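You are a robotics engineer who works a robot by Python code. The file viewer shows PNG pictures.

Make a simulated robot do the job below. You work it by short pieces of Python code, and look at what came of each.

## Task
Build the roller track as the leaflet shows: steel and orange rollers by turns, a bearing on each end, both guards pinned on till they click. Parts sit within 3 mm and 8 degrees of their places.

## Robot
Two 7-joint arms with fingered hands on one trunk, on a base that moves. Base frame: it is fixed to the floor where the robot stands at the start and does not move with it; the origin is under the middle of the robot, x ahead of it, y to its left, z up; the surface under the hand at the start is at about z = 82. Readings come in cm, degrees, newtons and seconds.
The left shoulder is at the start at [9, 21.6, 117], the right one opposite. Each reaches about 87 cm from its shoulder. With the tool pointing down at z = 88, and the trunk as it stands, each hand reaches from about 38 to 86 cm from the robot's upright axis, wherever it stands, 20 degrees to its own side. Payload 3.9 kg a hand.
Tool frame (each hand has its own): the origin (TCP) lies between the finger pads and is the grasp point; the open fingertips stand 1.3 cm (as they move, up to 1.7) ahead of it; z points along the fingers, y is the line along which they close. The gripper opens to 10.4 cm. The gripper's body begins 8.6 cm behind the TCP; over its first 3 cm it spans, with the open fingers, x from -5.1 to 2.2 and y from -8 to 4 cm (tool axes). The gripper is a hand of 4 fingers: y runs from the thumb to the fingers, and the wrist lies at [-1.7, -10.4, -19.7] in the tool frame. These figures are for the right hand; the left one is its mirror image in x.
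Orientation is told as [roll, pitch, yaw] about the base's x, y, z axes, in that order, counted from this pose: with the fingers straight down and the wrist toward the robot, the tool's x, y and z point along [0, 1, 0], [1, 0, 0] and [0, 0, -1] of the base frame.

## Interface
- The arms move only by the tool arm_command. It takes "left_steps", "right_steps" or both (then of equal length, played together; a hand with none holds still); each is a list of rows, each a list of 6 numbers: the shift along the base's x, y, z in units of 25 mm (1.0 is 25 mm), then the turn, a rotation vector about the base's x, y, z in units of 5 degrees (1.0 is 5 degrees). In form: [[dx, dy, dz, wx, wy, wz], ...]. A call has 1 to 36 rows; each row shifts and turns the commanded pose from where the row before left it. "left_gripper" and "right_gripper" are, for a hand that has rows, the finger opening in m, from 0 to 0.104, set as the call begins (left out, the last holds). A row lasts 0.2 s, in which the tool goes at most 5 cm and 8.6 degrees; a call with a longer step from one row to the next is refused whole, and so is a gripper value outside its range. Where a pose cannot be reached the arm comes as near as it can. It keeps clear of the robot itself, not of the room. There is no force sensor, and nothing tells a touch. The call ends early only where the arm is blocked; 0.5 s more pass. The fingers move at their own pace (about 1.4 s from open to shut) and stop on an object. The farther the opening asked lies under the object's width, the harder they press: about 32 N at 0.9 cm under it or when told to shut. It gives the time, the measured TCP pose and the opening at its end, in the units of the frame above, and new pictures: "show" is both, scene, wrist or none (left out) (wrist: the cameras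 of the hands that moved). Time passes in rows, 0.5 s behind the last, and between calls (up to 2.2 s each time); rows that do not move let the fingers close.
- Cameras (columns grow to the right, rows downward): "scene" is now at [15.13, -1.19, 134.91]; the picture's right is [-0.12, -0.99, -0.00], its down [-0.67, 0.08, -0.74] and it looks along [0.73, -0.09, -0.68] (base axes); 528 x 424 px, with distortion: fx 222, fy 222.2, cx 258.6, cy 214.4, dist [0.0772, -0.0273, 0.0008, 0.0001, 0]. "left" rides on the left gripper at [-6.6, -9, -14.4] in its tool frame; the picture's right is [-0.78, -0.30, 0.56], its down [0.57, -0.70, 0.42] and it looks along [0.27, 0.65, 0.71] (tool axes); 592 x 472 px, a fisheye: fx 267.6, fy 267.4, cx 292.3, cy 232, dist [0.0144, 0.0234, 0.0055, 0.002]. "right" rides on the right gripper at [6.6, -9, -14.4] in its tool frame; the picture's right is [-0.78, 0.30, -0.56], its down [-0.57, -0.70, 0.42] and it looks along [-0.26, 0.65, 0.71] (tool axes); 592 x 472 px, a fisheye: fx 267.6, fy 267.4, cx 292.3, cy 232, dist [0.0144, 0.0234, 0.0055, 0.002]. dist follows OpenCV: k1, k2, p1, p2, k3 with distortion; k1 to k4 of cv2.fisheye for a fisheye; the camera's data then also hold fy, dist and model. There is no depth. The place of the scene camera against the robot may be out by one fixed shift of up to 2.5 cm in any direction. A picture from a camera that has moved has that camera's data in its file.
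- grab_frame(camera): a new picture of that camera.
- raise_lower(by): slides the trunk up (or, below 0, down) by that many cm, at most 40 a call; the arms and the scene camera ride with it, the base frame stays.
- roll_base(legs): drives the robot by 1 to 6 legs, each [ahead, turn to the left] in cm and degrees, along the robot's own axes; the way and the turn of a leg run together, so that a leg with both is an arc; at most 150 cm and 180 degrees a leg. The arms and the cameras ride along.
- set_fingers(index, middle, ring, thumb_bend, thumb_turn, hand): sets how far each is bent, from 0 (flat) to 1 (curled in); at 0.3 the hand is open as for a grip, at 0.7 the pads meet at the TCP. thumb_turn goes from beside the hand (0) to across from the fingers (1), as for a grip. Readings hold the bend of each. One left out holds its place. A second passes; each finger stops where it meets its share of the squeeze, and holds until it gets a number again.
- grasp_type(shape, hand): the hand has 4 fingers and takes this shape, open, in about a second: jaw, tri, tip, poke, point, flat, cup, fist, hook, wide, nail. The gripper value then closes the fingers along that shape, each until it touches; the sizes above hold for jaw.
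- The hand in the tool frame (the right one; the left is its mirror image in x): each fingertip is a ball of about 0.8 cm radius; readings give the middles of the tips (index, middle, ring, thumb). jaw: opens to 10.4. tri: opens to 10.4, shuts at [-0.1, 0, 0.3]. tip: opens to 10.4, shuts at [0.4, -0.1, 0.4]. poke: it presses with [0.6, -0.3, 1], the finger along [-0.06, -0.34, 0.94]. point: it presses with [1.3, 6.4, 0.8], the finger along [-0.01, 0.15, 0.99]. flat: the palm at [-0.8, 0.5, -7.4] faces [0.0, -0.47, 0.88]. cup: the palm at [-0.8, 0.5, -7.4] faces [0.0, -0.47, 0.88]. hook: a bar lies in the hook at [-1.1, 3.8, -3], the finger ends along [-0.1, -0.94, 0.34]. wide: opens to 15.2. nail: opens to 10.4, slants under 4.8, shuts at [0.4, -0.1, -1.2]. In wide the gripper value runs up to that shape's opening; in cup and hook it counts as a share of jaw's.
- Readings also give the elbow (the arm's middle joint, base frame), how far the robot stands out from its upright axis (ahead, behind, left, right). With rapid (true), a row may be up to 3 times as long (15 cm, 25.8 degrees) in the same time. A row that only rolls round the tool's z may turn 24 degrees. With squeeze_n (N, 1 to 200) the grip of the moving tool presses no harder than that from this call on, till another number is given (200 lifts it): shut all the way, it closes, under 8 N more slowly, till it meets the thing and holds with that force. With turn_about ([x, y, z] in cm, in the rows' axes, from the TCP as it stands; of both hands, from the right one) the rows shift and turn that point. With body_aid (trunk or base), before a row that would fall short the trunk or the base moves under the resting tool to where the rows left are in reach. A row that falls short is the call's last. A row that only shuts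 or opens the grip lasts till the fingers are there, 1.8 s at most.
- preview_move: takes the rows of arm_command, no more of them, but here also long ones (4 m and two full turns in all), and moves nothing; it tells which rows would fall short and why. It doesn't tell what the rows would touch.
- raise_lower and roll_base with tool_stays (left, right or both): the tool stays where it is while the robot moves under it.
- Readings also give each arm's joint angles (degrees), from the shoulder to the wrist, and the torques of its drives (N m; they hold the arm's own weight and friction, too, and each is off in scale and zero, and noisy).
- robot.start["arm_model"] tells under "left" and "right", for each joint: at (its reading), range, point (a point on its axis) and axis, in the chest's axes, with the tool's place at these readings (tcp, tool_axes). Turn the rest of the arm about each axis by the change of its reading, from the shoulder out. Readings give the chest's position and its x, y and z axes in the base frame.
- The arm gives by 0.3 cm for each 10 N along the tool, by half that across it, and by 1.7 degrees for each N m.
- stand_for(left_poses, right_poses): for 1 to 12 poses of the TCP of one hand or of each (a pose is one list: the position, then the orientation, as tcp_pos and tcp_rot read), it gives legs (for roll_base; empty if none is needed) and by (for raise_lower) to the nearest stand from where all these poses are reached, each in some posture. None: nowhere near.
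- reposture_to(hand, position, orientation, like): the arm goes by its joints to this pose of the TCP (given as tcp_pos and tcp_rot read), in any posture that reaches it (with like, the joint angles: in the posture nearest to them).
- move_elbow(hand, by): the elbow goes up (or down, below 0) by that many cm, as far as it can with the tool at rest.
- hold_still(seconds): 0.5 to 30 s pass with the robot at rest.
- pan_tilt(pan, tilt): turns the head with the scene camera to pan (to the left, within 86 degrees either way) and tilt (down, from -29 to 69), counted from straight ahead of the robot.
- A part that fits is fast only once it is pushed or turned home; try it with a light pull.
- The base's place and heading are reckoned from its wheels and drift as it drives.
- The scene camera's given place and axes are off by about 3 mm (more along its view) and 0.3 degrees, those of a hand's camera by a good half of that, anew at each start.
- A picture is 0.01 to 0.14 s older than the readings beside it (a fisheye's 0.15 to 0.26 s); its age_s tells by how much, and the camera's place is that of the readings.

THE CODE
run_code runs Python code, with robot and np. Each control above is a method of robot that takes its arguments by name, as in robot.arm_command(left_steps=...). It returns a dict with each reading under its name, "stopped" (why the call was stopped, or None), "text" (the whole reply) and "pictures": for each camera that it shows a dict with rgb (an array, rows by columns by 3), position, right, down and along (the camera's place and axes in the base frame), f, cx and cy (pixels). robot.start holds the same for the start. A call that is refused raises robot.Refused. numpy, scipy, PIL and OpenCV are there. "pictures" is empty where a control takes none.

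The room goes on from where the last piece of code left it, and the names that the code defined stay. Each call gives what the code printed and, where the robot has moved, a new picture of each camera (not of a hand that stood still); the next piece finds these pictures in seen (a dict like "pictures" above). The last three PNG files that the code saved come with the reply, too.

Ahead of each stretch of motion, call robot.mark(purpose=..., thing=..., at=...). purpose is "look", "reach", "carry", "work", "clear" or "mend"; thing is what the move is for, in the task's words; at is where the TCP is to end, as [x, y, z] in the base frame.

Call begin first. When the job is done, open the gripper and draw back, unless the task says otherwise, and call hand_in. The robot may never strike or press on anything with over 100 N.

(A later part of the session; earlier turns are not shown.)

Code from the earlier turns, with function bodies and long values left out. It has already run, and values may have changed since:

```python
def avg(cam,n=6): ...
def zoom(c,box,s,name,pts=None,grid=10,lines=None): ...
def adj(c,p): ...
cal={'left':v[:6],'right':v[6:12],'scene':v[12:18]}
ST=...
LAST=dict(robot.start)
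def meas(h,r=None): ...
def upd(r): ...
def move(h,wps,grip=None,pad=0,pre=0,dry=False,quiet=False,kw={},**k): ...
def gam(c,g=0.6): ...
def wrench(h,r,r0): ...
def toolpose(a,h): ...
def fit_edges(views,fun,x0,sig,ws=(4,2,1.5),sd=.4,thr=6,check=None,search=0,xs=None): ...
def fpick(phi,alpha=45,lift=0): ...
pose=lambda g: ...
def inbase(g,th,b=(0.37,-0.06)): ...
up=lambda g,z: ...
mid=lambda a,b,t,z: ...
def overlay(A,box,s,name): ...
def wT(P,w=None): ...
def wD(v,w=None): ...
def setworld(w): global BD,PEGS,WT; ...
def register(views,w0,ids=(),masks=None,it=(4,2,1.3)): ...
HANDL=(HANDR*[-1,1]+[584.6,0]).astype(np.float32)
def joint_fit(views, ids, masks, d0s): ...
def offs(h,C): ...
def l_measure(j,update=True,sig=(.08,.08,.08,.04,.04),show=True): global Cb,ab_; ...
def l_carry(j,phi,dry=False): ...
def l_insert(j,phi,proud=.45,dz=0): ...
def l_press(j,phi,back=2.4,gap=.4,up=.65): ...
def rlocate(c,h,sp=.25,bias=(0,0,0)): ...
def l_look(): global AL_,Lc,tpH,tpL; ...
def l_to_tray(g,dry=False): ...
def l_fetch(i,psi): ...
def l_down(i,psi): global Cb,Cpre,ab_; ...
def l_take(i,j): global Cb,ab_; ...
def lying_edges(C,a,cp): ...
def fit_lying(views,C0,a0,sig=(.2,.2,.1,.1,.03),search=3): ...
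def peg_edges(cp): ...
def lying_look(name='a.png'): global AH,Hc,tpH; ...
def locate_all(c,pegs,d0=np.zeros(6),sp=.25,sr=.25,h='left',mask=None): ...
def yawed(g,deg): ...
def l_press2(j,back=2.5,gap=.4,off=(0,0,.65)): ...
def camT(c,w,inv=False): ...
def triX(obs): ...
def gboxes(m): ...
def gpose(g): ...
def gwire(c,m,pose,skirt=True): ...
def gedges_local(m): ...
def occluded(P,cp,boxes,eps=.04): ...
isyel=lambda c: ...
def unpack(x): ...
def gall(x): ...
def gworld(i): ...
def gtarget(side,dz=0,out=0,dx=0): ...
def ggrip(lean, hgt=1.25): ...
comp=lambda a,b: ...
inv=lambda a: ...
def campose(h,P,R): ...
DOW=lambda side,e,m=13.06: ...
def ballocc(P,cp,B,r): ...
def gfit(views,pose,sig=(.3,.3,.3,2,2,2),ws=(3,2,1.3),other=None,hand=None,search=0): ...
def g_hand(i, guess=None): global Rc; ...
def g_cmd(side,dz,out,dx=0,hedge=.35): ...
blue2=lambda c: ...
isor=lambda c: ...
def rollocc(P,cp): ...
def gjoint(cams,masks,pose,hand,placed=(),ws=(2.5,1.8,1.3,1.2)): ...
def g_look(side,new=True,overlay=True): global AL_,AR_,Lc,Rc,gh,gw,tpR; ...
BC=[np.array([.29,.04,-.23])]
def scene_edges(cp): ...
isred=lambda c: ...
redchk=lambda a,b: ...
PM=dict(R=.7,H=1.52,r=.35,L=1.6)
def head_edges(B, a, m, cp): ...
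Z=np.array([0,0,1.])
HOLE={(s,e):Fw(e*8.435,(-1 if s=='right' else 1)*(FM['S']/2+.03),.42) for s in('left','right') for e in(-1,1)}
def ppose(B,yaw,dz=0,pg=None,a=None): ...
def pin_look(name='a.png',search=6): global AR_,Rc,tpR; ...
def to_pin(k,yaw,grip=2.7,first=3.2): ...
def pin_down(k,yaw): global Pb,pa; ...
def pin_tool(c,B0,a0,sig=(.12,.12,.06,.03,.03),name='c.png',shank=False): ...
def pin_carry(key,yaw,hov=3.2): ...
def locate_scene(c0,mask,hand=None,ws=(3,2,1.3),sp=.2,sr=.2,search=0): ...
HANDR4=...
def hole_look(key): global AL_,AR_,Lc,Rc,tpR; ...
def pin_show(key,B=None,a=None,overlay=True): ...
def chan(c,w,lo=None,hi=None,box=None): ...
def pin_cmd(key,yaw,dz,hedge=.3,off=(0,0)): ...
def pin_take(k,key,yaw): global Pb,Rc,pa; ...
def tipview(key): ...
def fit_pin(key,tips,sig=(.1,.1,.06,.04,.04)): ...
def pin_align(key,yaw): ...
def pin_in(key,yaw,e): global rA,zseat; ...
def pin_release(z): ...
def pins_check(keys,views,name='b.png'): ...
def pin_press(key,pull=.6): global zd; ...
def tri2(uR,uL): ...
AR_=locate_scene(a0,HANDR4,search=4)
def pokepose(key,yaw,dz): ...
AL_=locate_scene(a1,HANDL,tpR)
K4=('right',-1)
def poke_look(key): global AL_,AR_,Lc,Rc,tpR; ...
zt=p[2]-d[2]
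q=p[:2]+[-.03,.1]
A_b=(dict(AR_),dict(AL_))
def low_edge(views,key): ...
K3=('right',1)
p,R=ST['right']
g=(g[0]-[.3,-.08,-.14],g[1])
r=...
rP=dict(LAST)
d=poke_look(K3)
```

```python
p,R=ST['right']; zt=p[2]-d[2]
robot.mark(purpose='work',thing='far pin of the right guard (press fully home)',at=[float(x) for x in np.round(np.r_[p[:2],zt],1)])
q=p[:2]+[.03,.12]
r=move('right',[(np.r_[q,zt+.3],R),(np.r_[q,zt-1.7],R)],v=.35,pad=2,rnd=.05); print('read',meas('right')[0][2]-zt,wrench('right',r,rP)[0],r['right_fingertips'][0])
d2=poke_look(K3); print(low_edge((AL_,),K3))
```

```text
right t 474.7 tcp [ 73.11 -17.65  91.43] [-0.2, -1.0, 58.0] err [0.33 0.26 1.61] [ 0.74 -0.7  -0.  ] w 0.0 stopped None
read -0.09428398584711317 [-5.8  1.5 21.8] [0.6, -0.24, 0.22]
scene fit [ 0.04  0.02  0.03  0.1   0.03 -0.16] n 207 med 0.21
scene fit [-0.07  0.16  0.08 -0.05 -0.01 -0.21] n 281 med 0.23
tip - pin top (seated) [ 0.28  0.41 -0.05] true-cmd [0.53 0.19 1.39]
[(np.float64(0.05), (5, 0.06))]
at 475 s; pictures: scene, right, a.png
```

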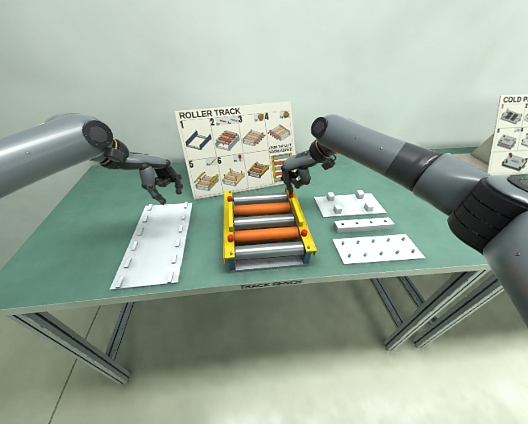

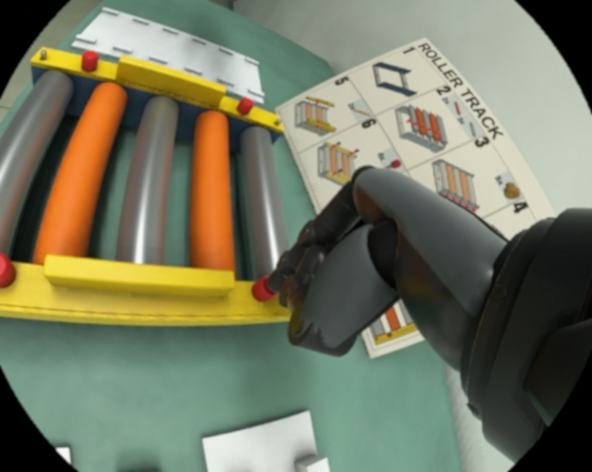

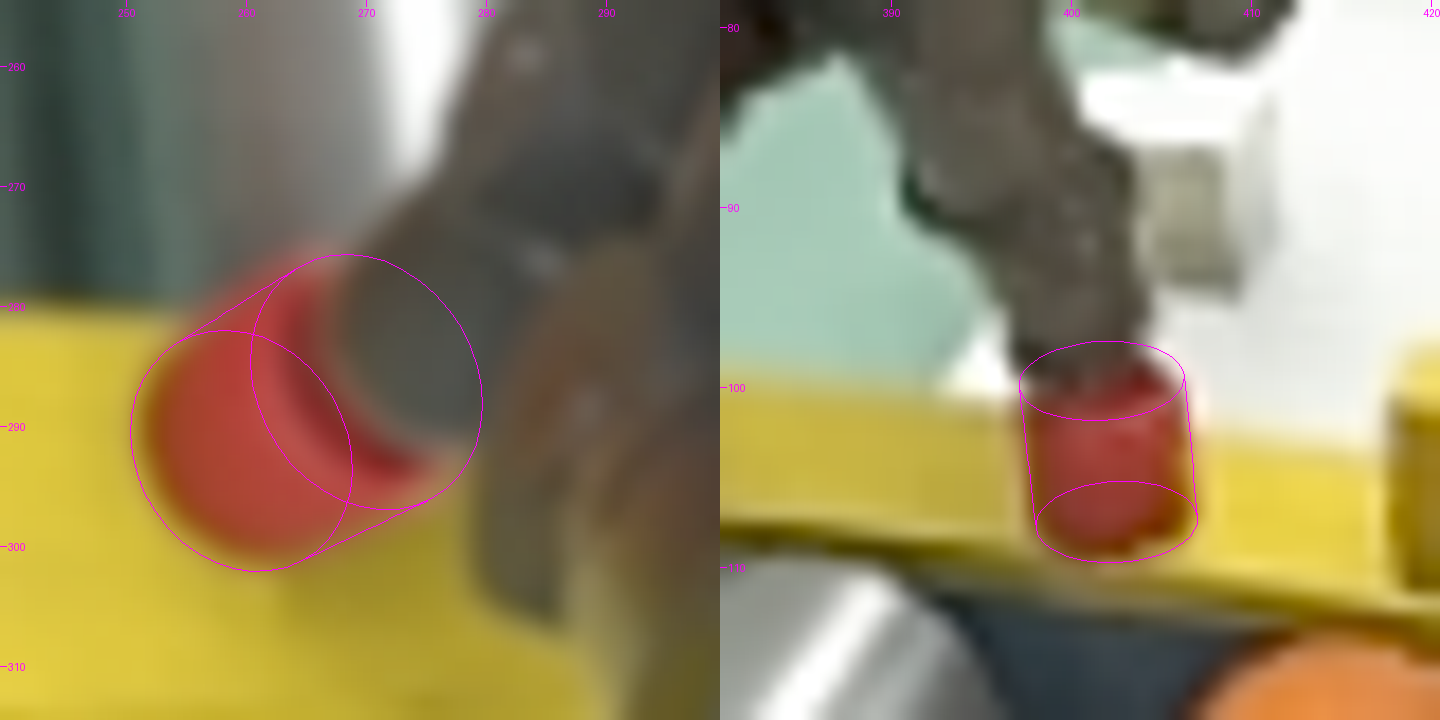

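```python
p,R=ST['right']; G=np.array([63,-29,98.])
robot.mark(purpose='clear',thing='roller track',at=[float(x) for x in G])
r=move('right',[(np.r_[p[:2]-[0,.08],zt+.6],R,.9),(np.r_[p[:2]+[-.7,-.8],95],R),(G,R)],pad=2)
Lc=avg('left',12); a1=adj(Lc,cal['left']); a1['position']=a1['position']+[-.05,.1,.07]
Rc=avg('right',12); a0=adj(Rc,cal['right']); a0['position']=a0['position']+BC[0]
AR_=locate_scene(a0,HANDR4,search=4); tpR=toolpose(AR_,'right'); AL_=locate_scene(a1,HANDL,tpR)
ALLK=[('left',-1),('left',1),('right',-1),('right',1)]
pins_check(ALLK,[(AL_,None)],'b.png'); pins_check(ALLK,[(AR_,None)],'c.png')
zoom(gam(Lc,.9),(200,20,592,330),3,'a.png')
```

```text
right t 477.2 tcp [ 63.11 -28.76  98.1 ] [0.0, -0.1, 58.0] err [0.11 0.24 0.1 ] [ 0.08 -0.05  0.  ] w 0.0 stopped None
scene fit [-0.13 -0.01 -0.01  0.08 -0.11 -0.42] n 255 med 0.29
scene fit [-0.18 -0.08  0.11 -0.01 -0.07 -0.17] n 281 med 0.2
('left', -1) underside over guard [ 0.01  0.   -0.04] 0.05 (10, 0.13)
('left', 1) underside over guard [ 0.01  0.01 -0.02] 0.05 (10, 0.17)
('right', -1) underside over guard [ 0.01 -0.   -0.07] 0.04 (15, 0.18)
('right', 1) underside over guard [ 0.01  0.   -0.05] 0.04 (13, 0.22)
('left', -1) underside over guard [ 0.02 -0.    0.  ] 0.04 (10, 0.19)
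('left', 1) underside over guard [ 0.   -0.   -0.05] 0.04 (11, 0.12)
('right', -1) underside over guard [ 0.   -0.   -0.09] 0.05 (10, 0.13)
('right', 1) underside over guard [ 0.01 -0.01 -0.18] 0.05 (10, 0.17)
at 477 s; pictures: scene, right, b.png, c.png, a.png
```

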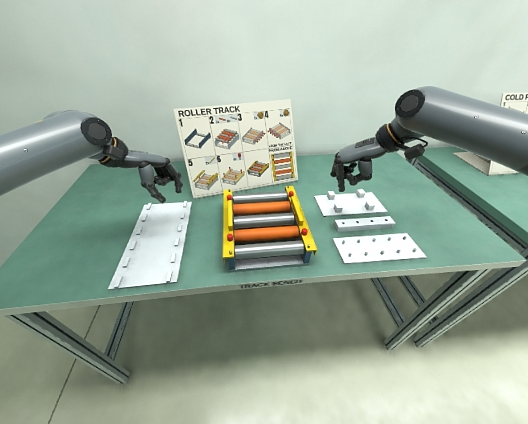

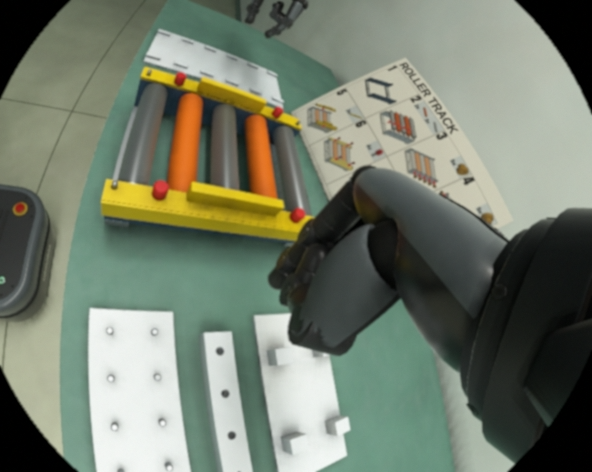

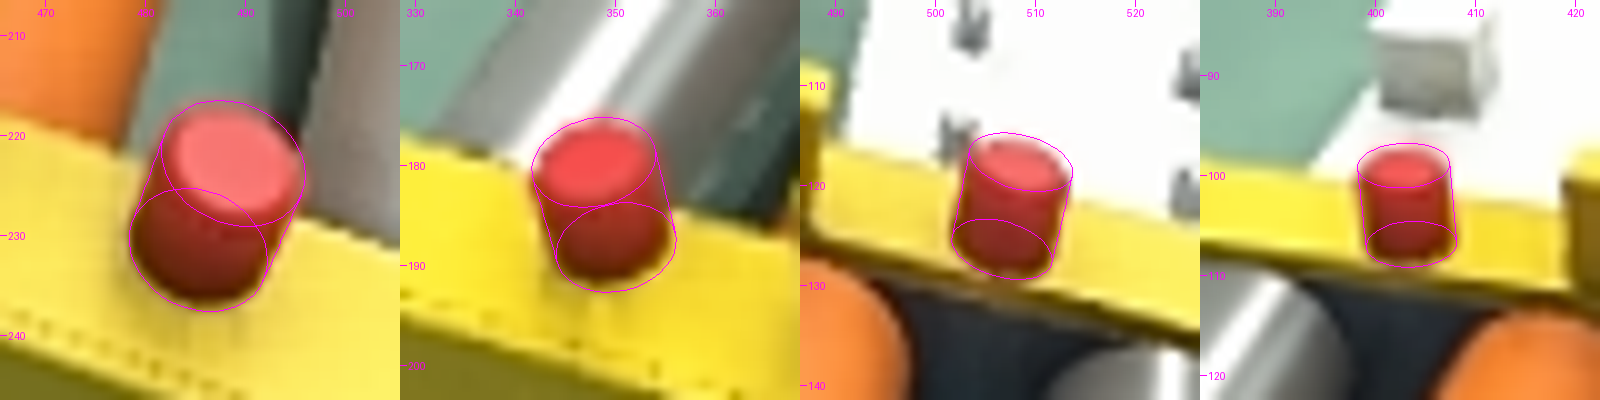

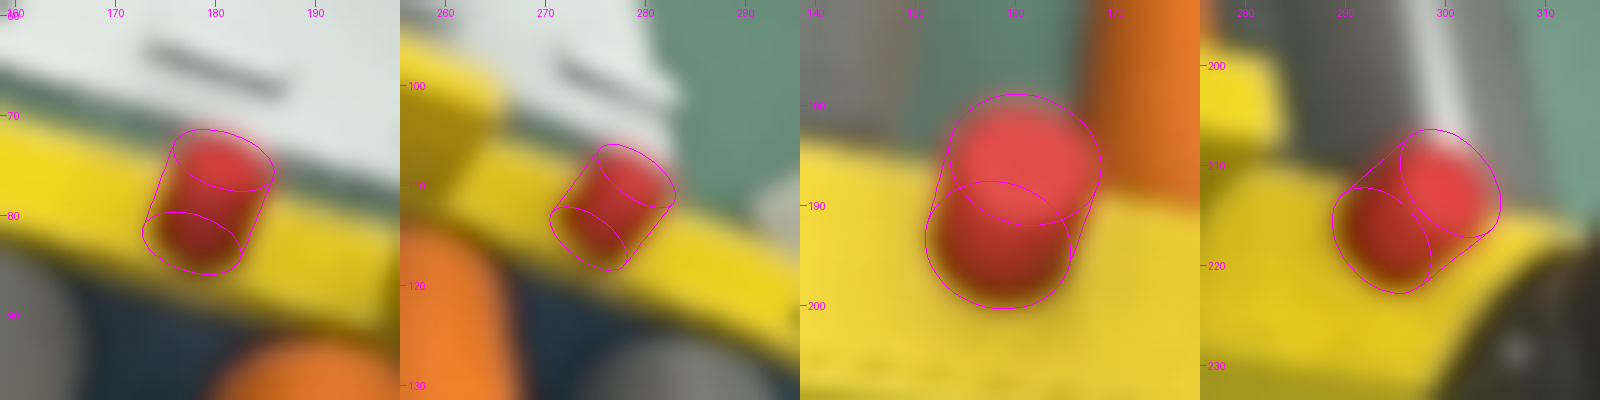

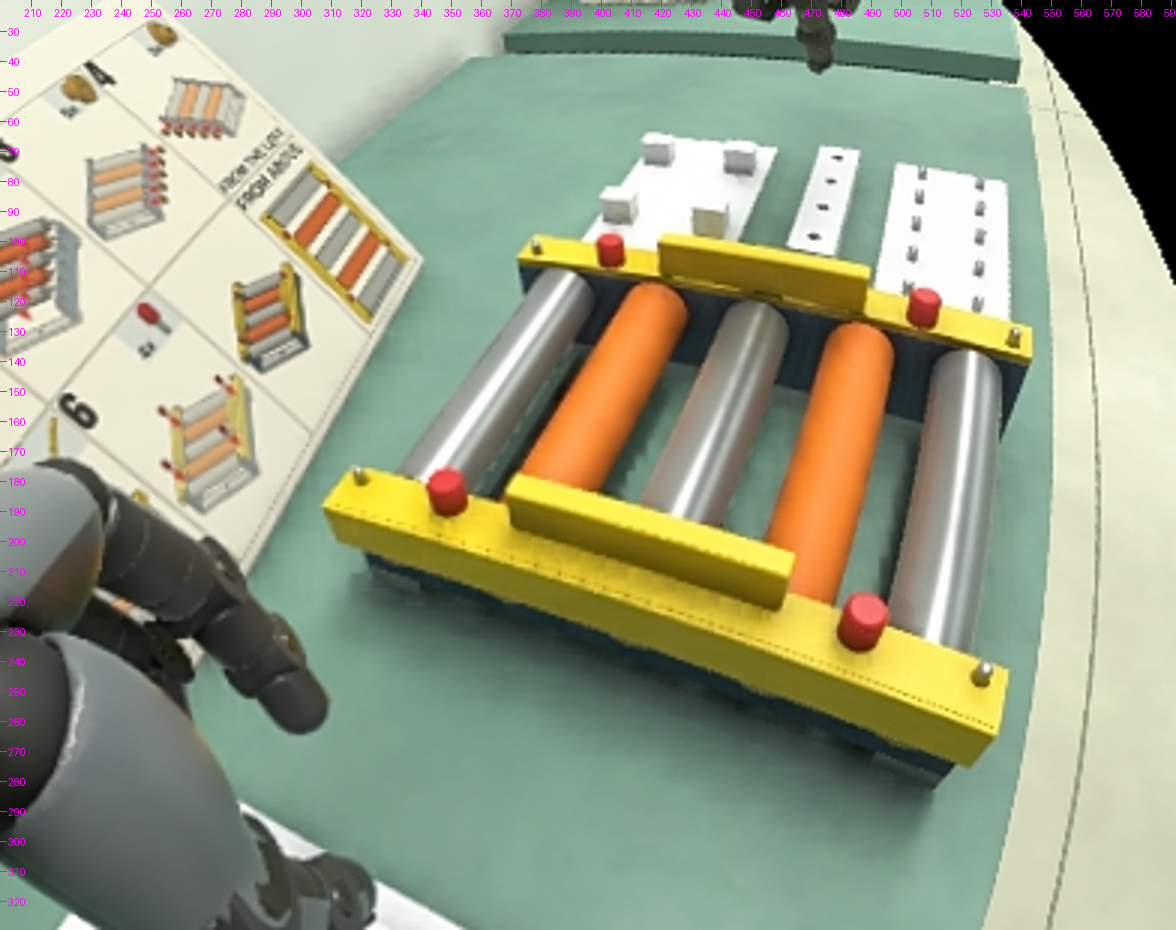

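```python
robot.mark(purpose='clear',thing='roller track',at=[float(x) for x in G])
r=upd(robot.grasp_type(shape='jaw',hand='right')); print(r['right_gripper_width'],r['left_gripper_width'],r['stopped'])
r=upd(robot.hold_still(seconds=1.)); print(r['right_gripper_width'],r['right_tcp_pos'],r['left_tcp_pos'])
Sc=avg('scene',8); zoom(gam(Sc,1.),(90,90,450,310),4,'a.png')
Rc=avg('right',8); zoom(gam(Rc,.9),(80,50,340,260),5,'b.png')
```

```text
9.65 3.37 None
10.26 [63.15, -28.78, 98.07] [66.55, 18.02, 97.14]
at 479 s; pictures: scene, right, a.png, b.png
```

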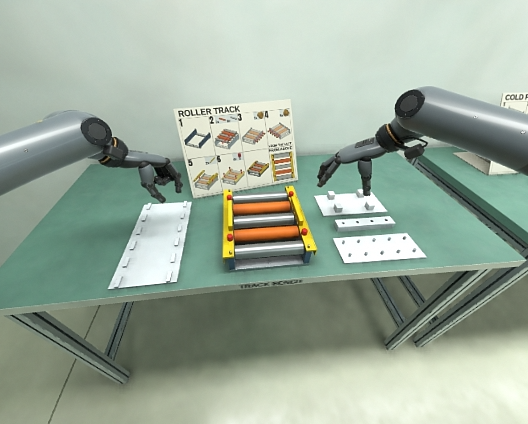

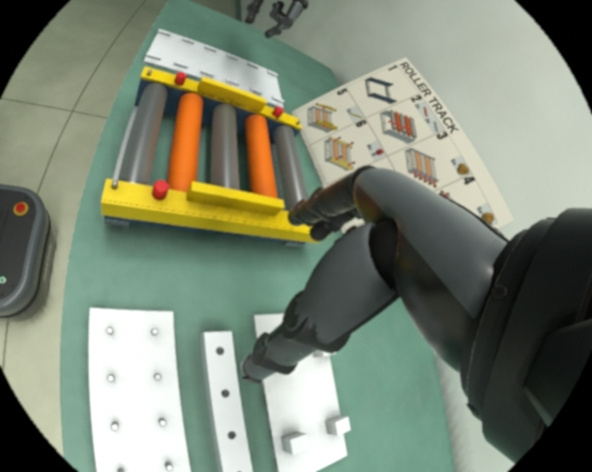

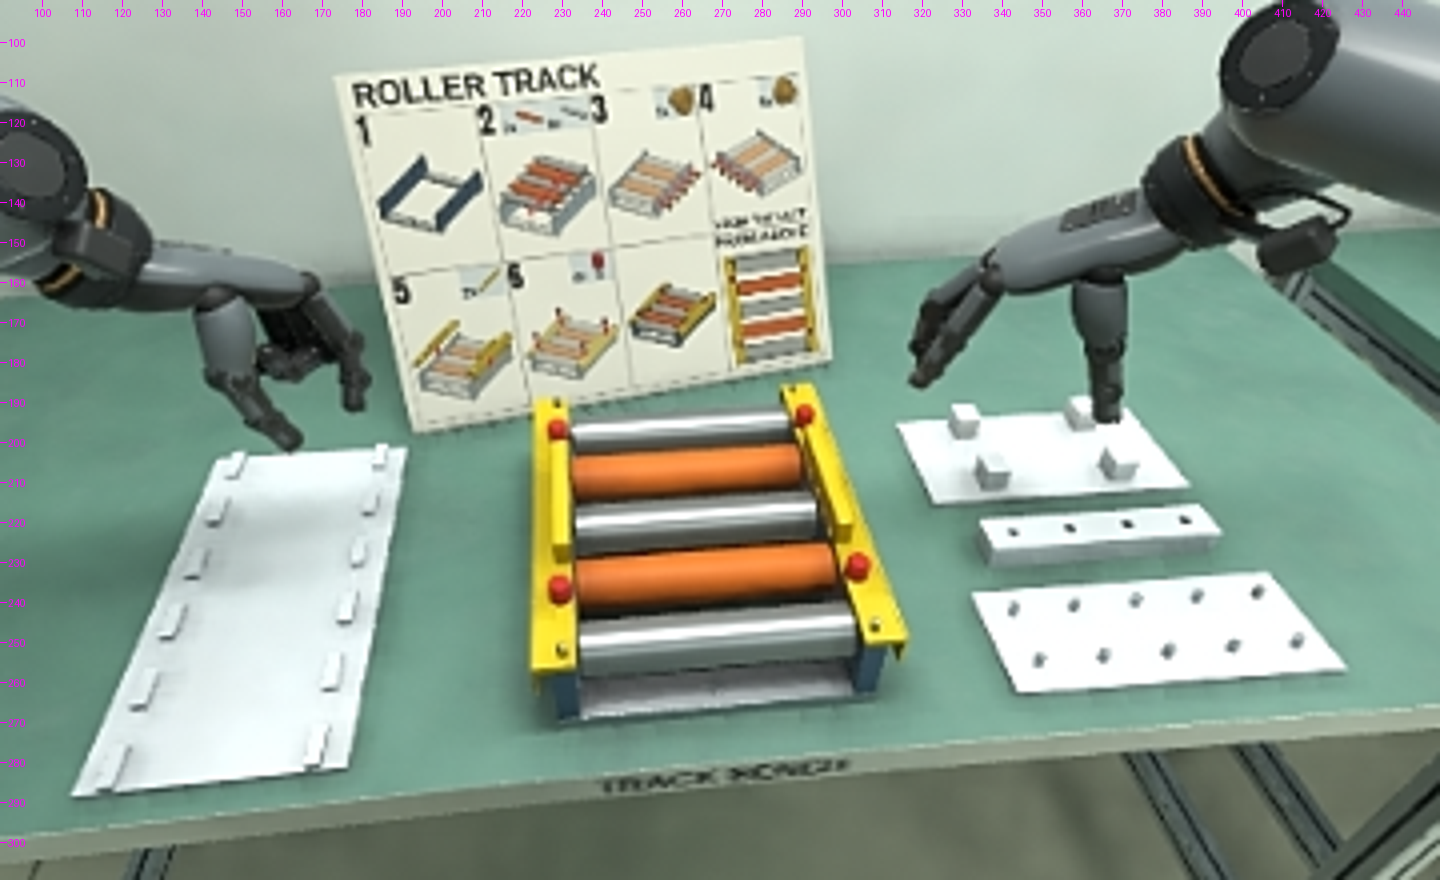

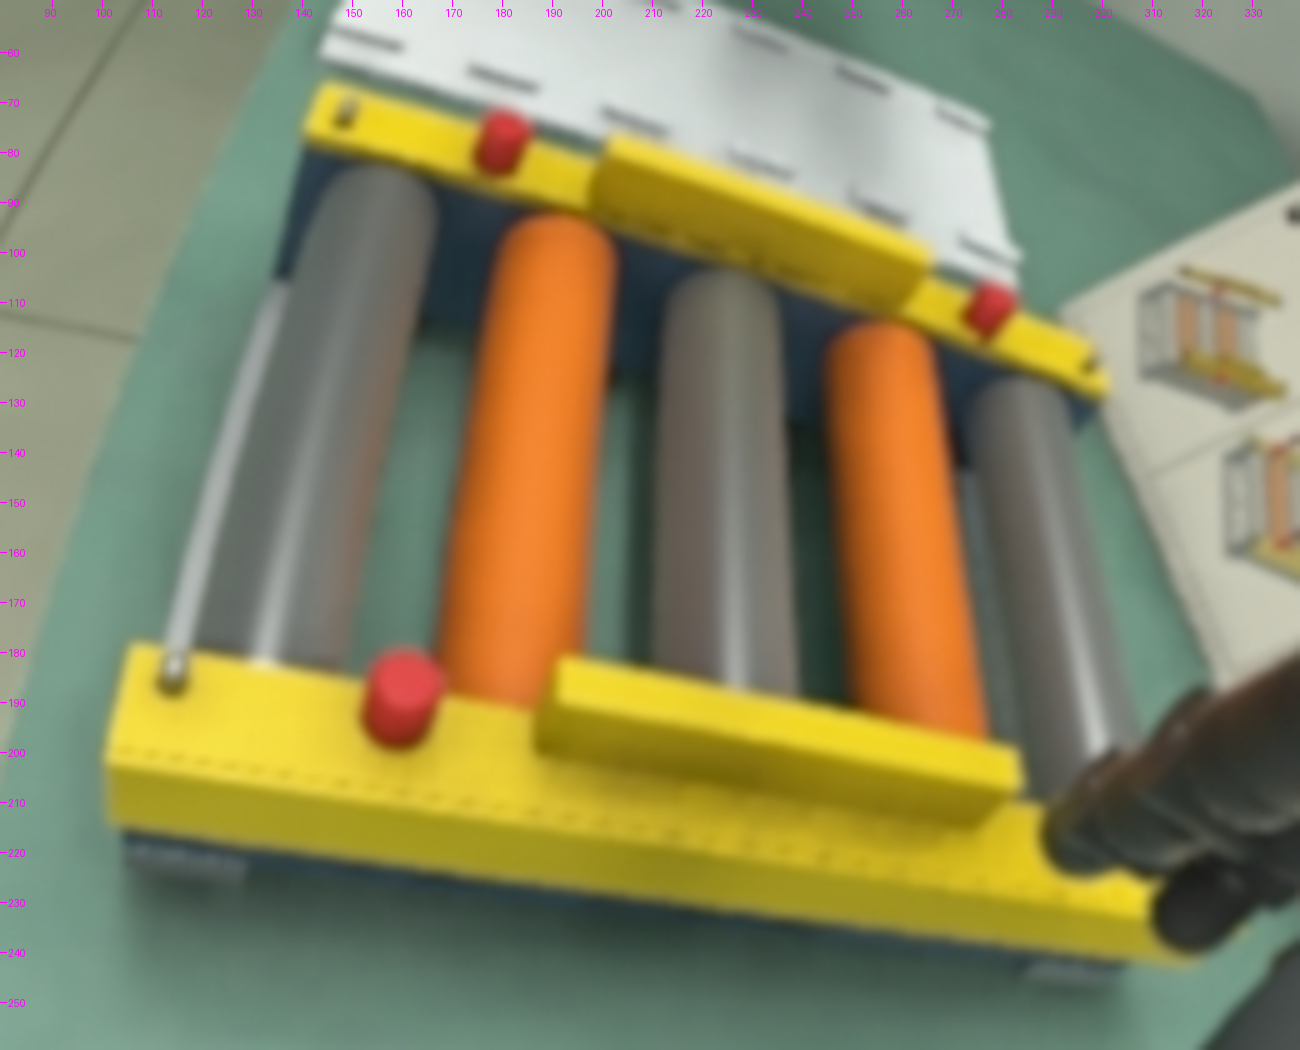

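Request:
hand_in()

```text
Handed in.
```

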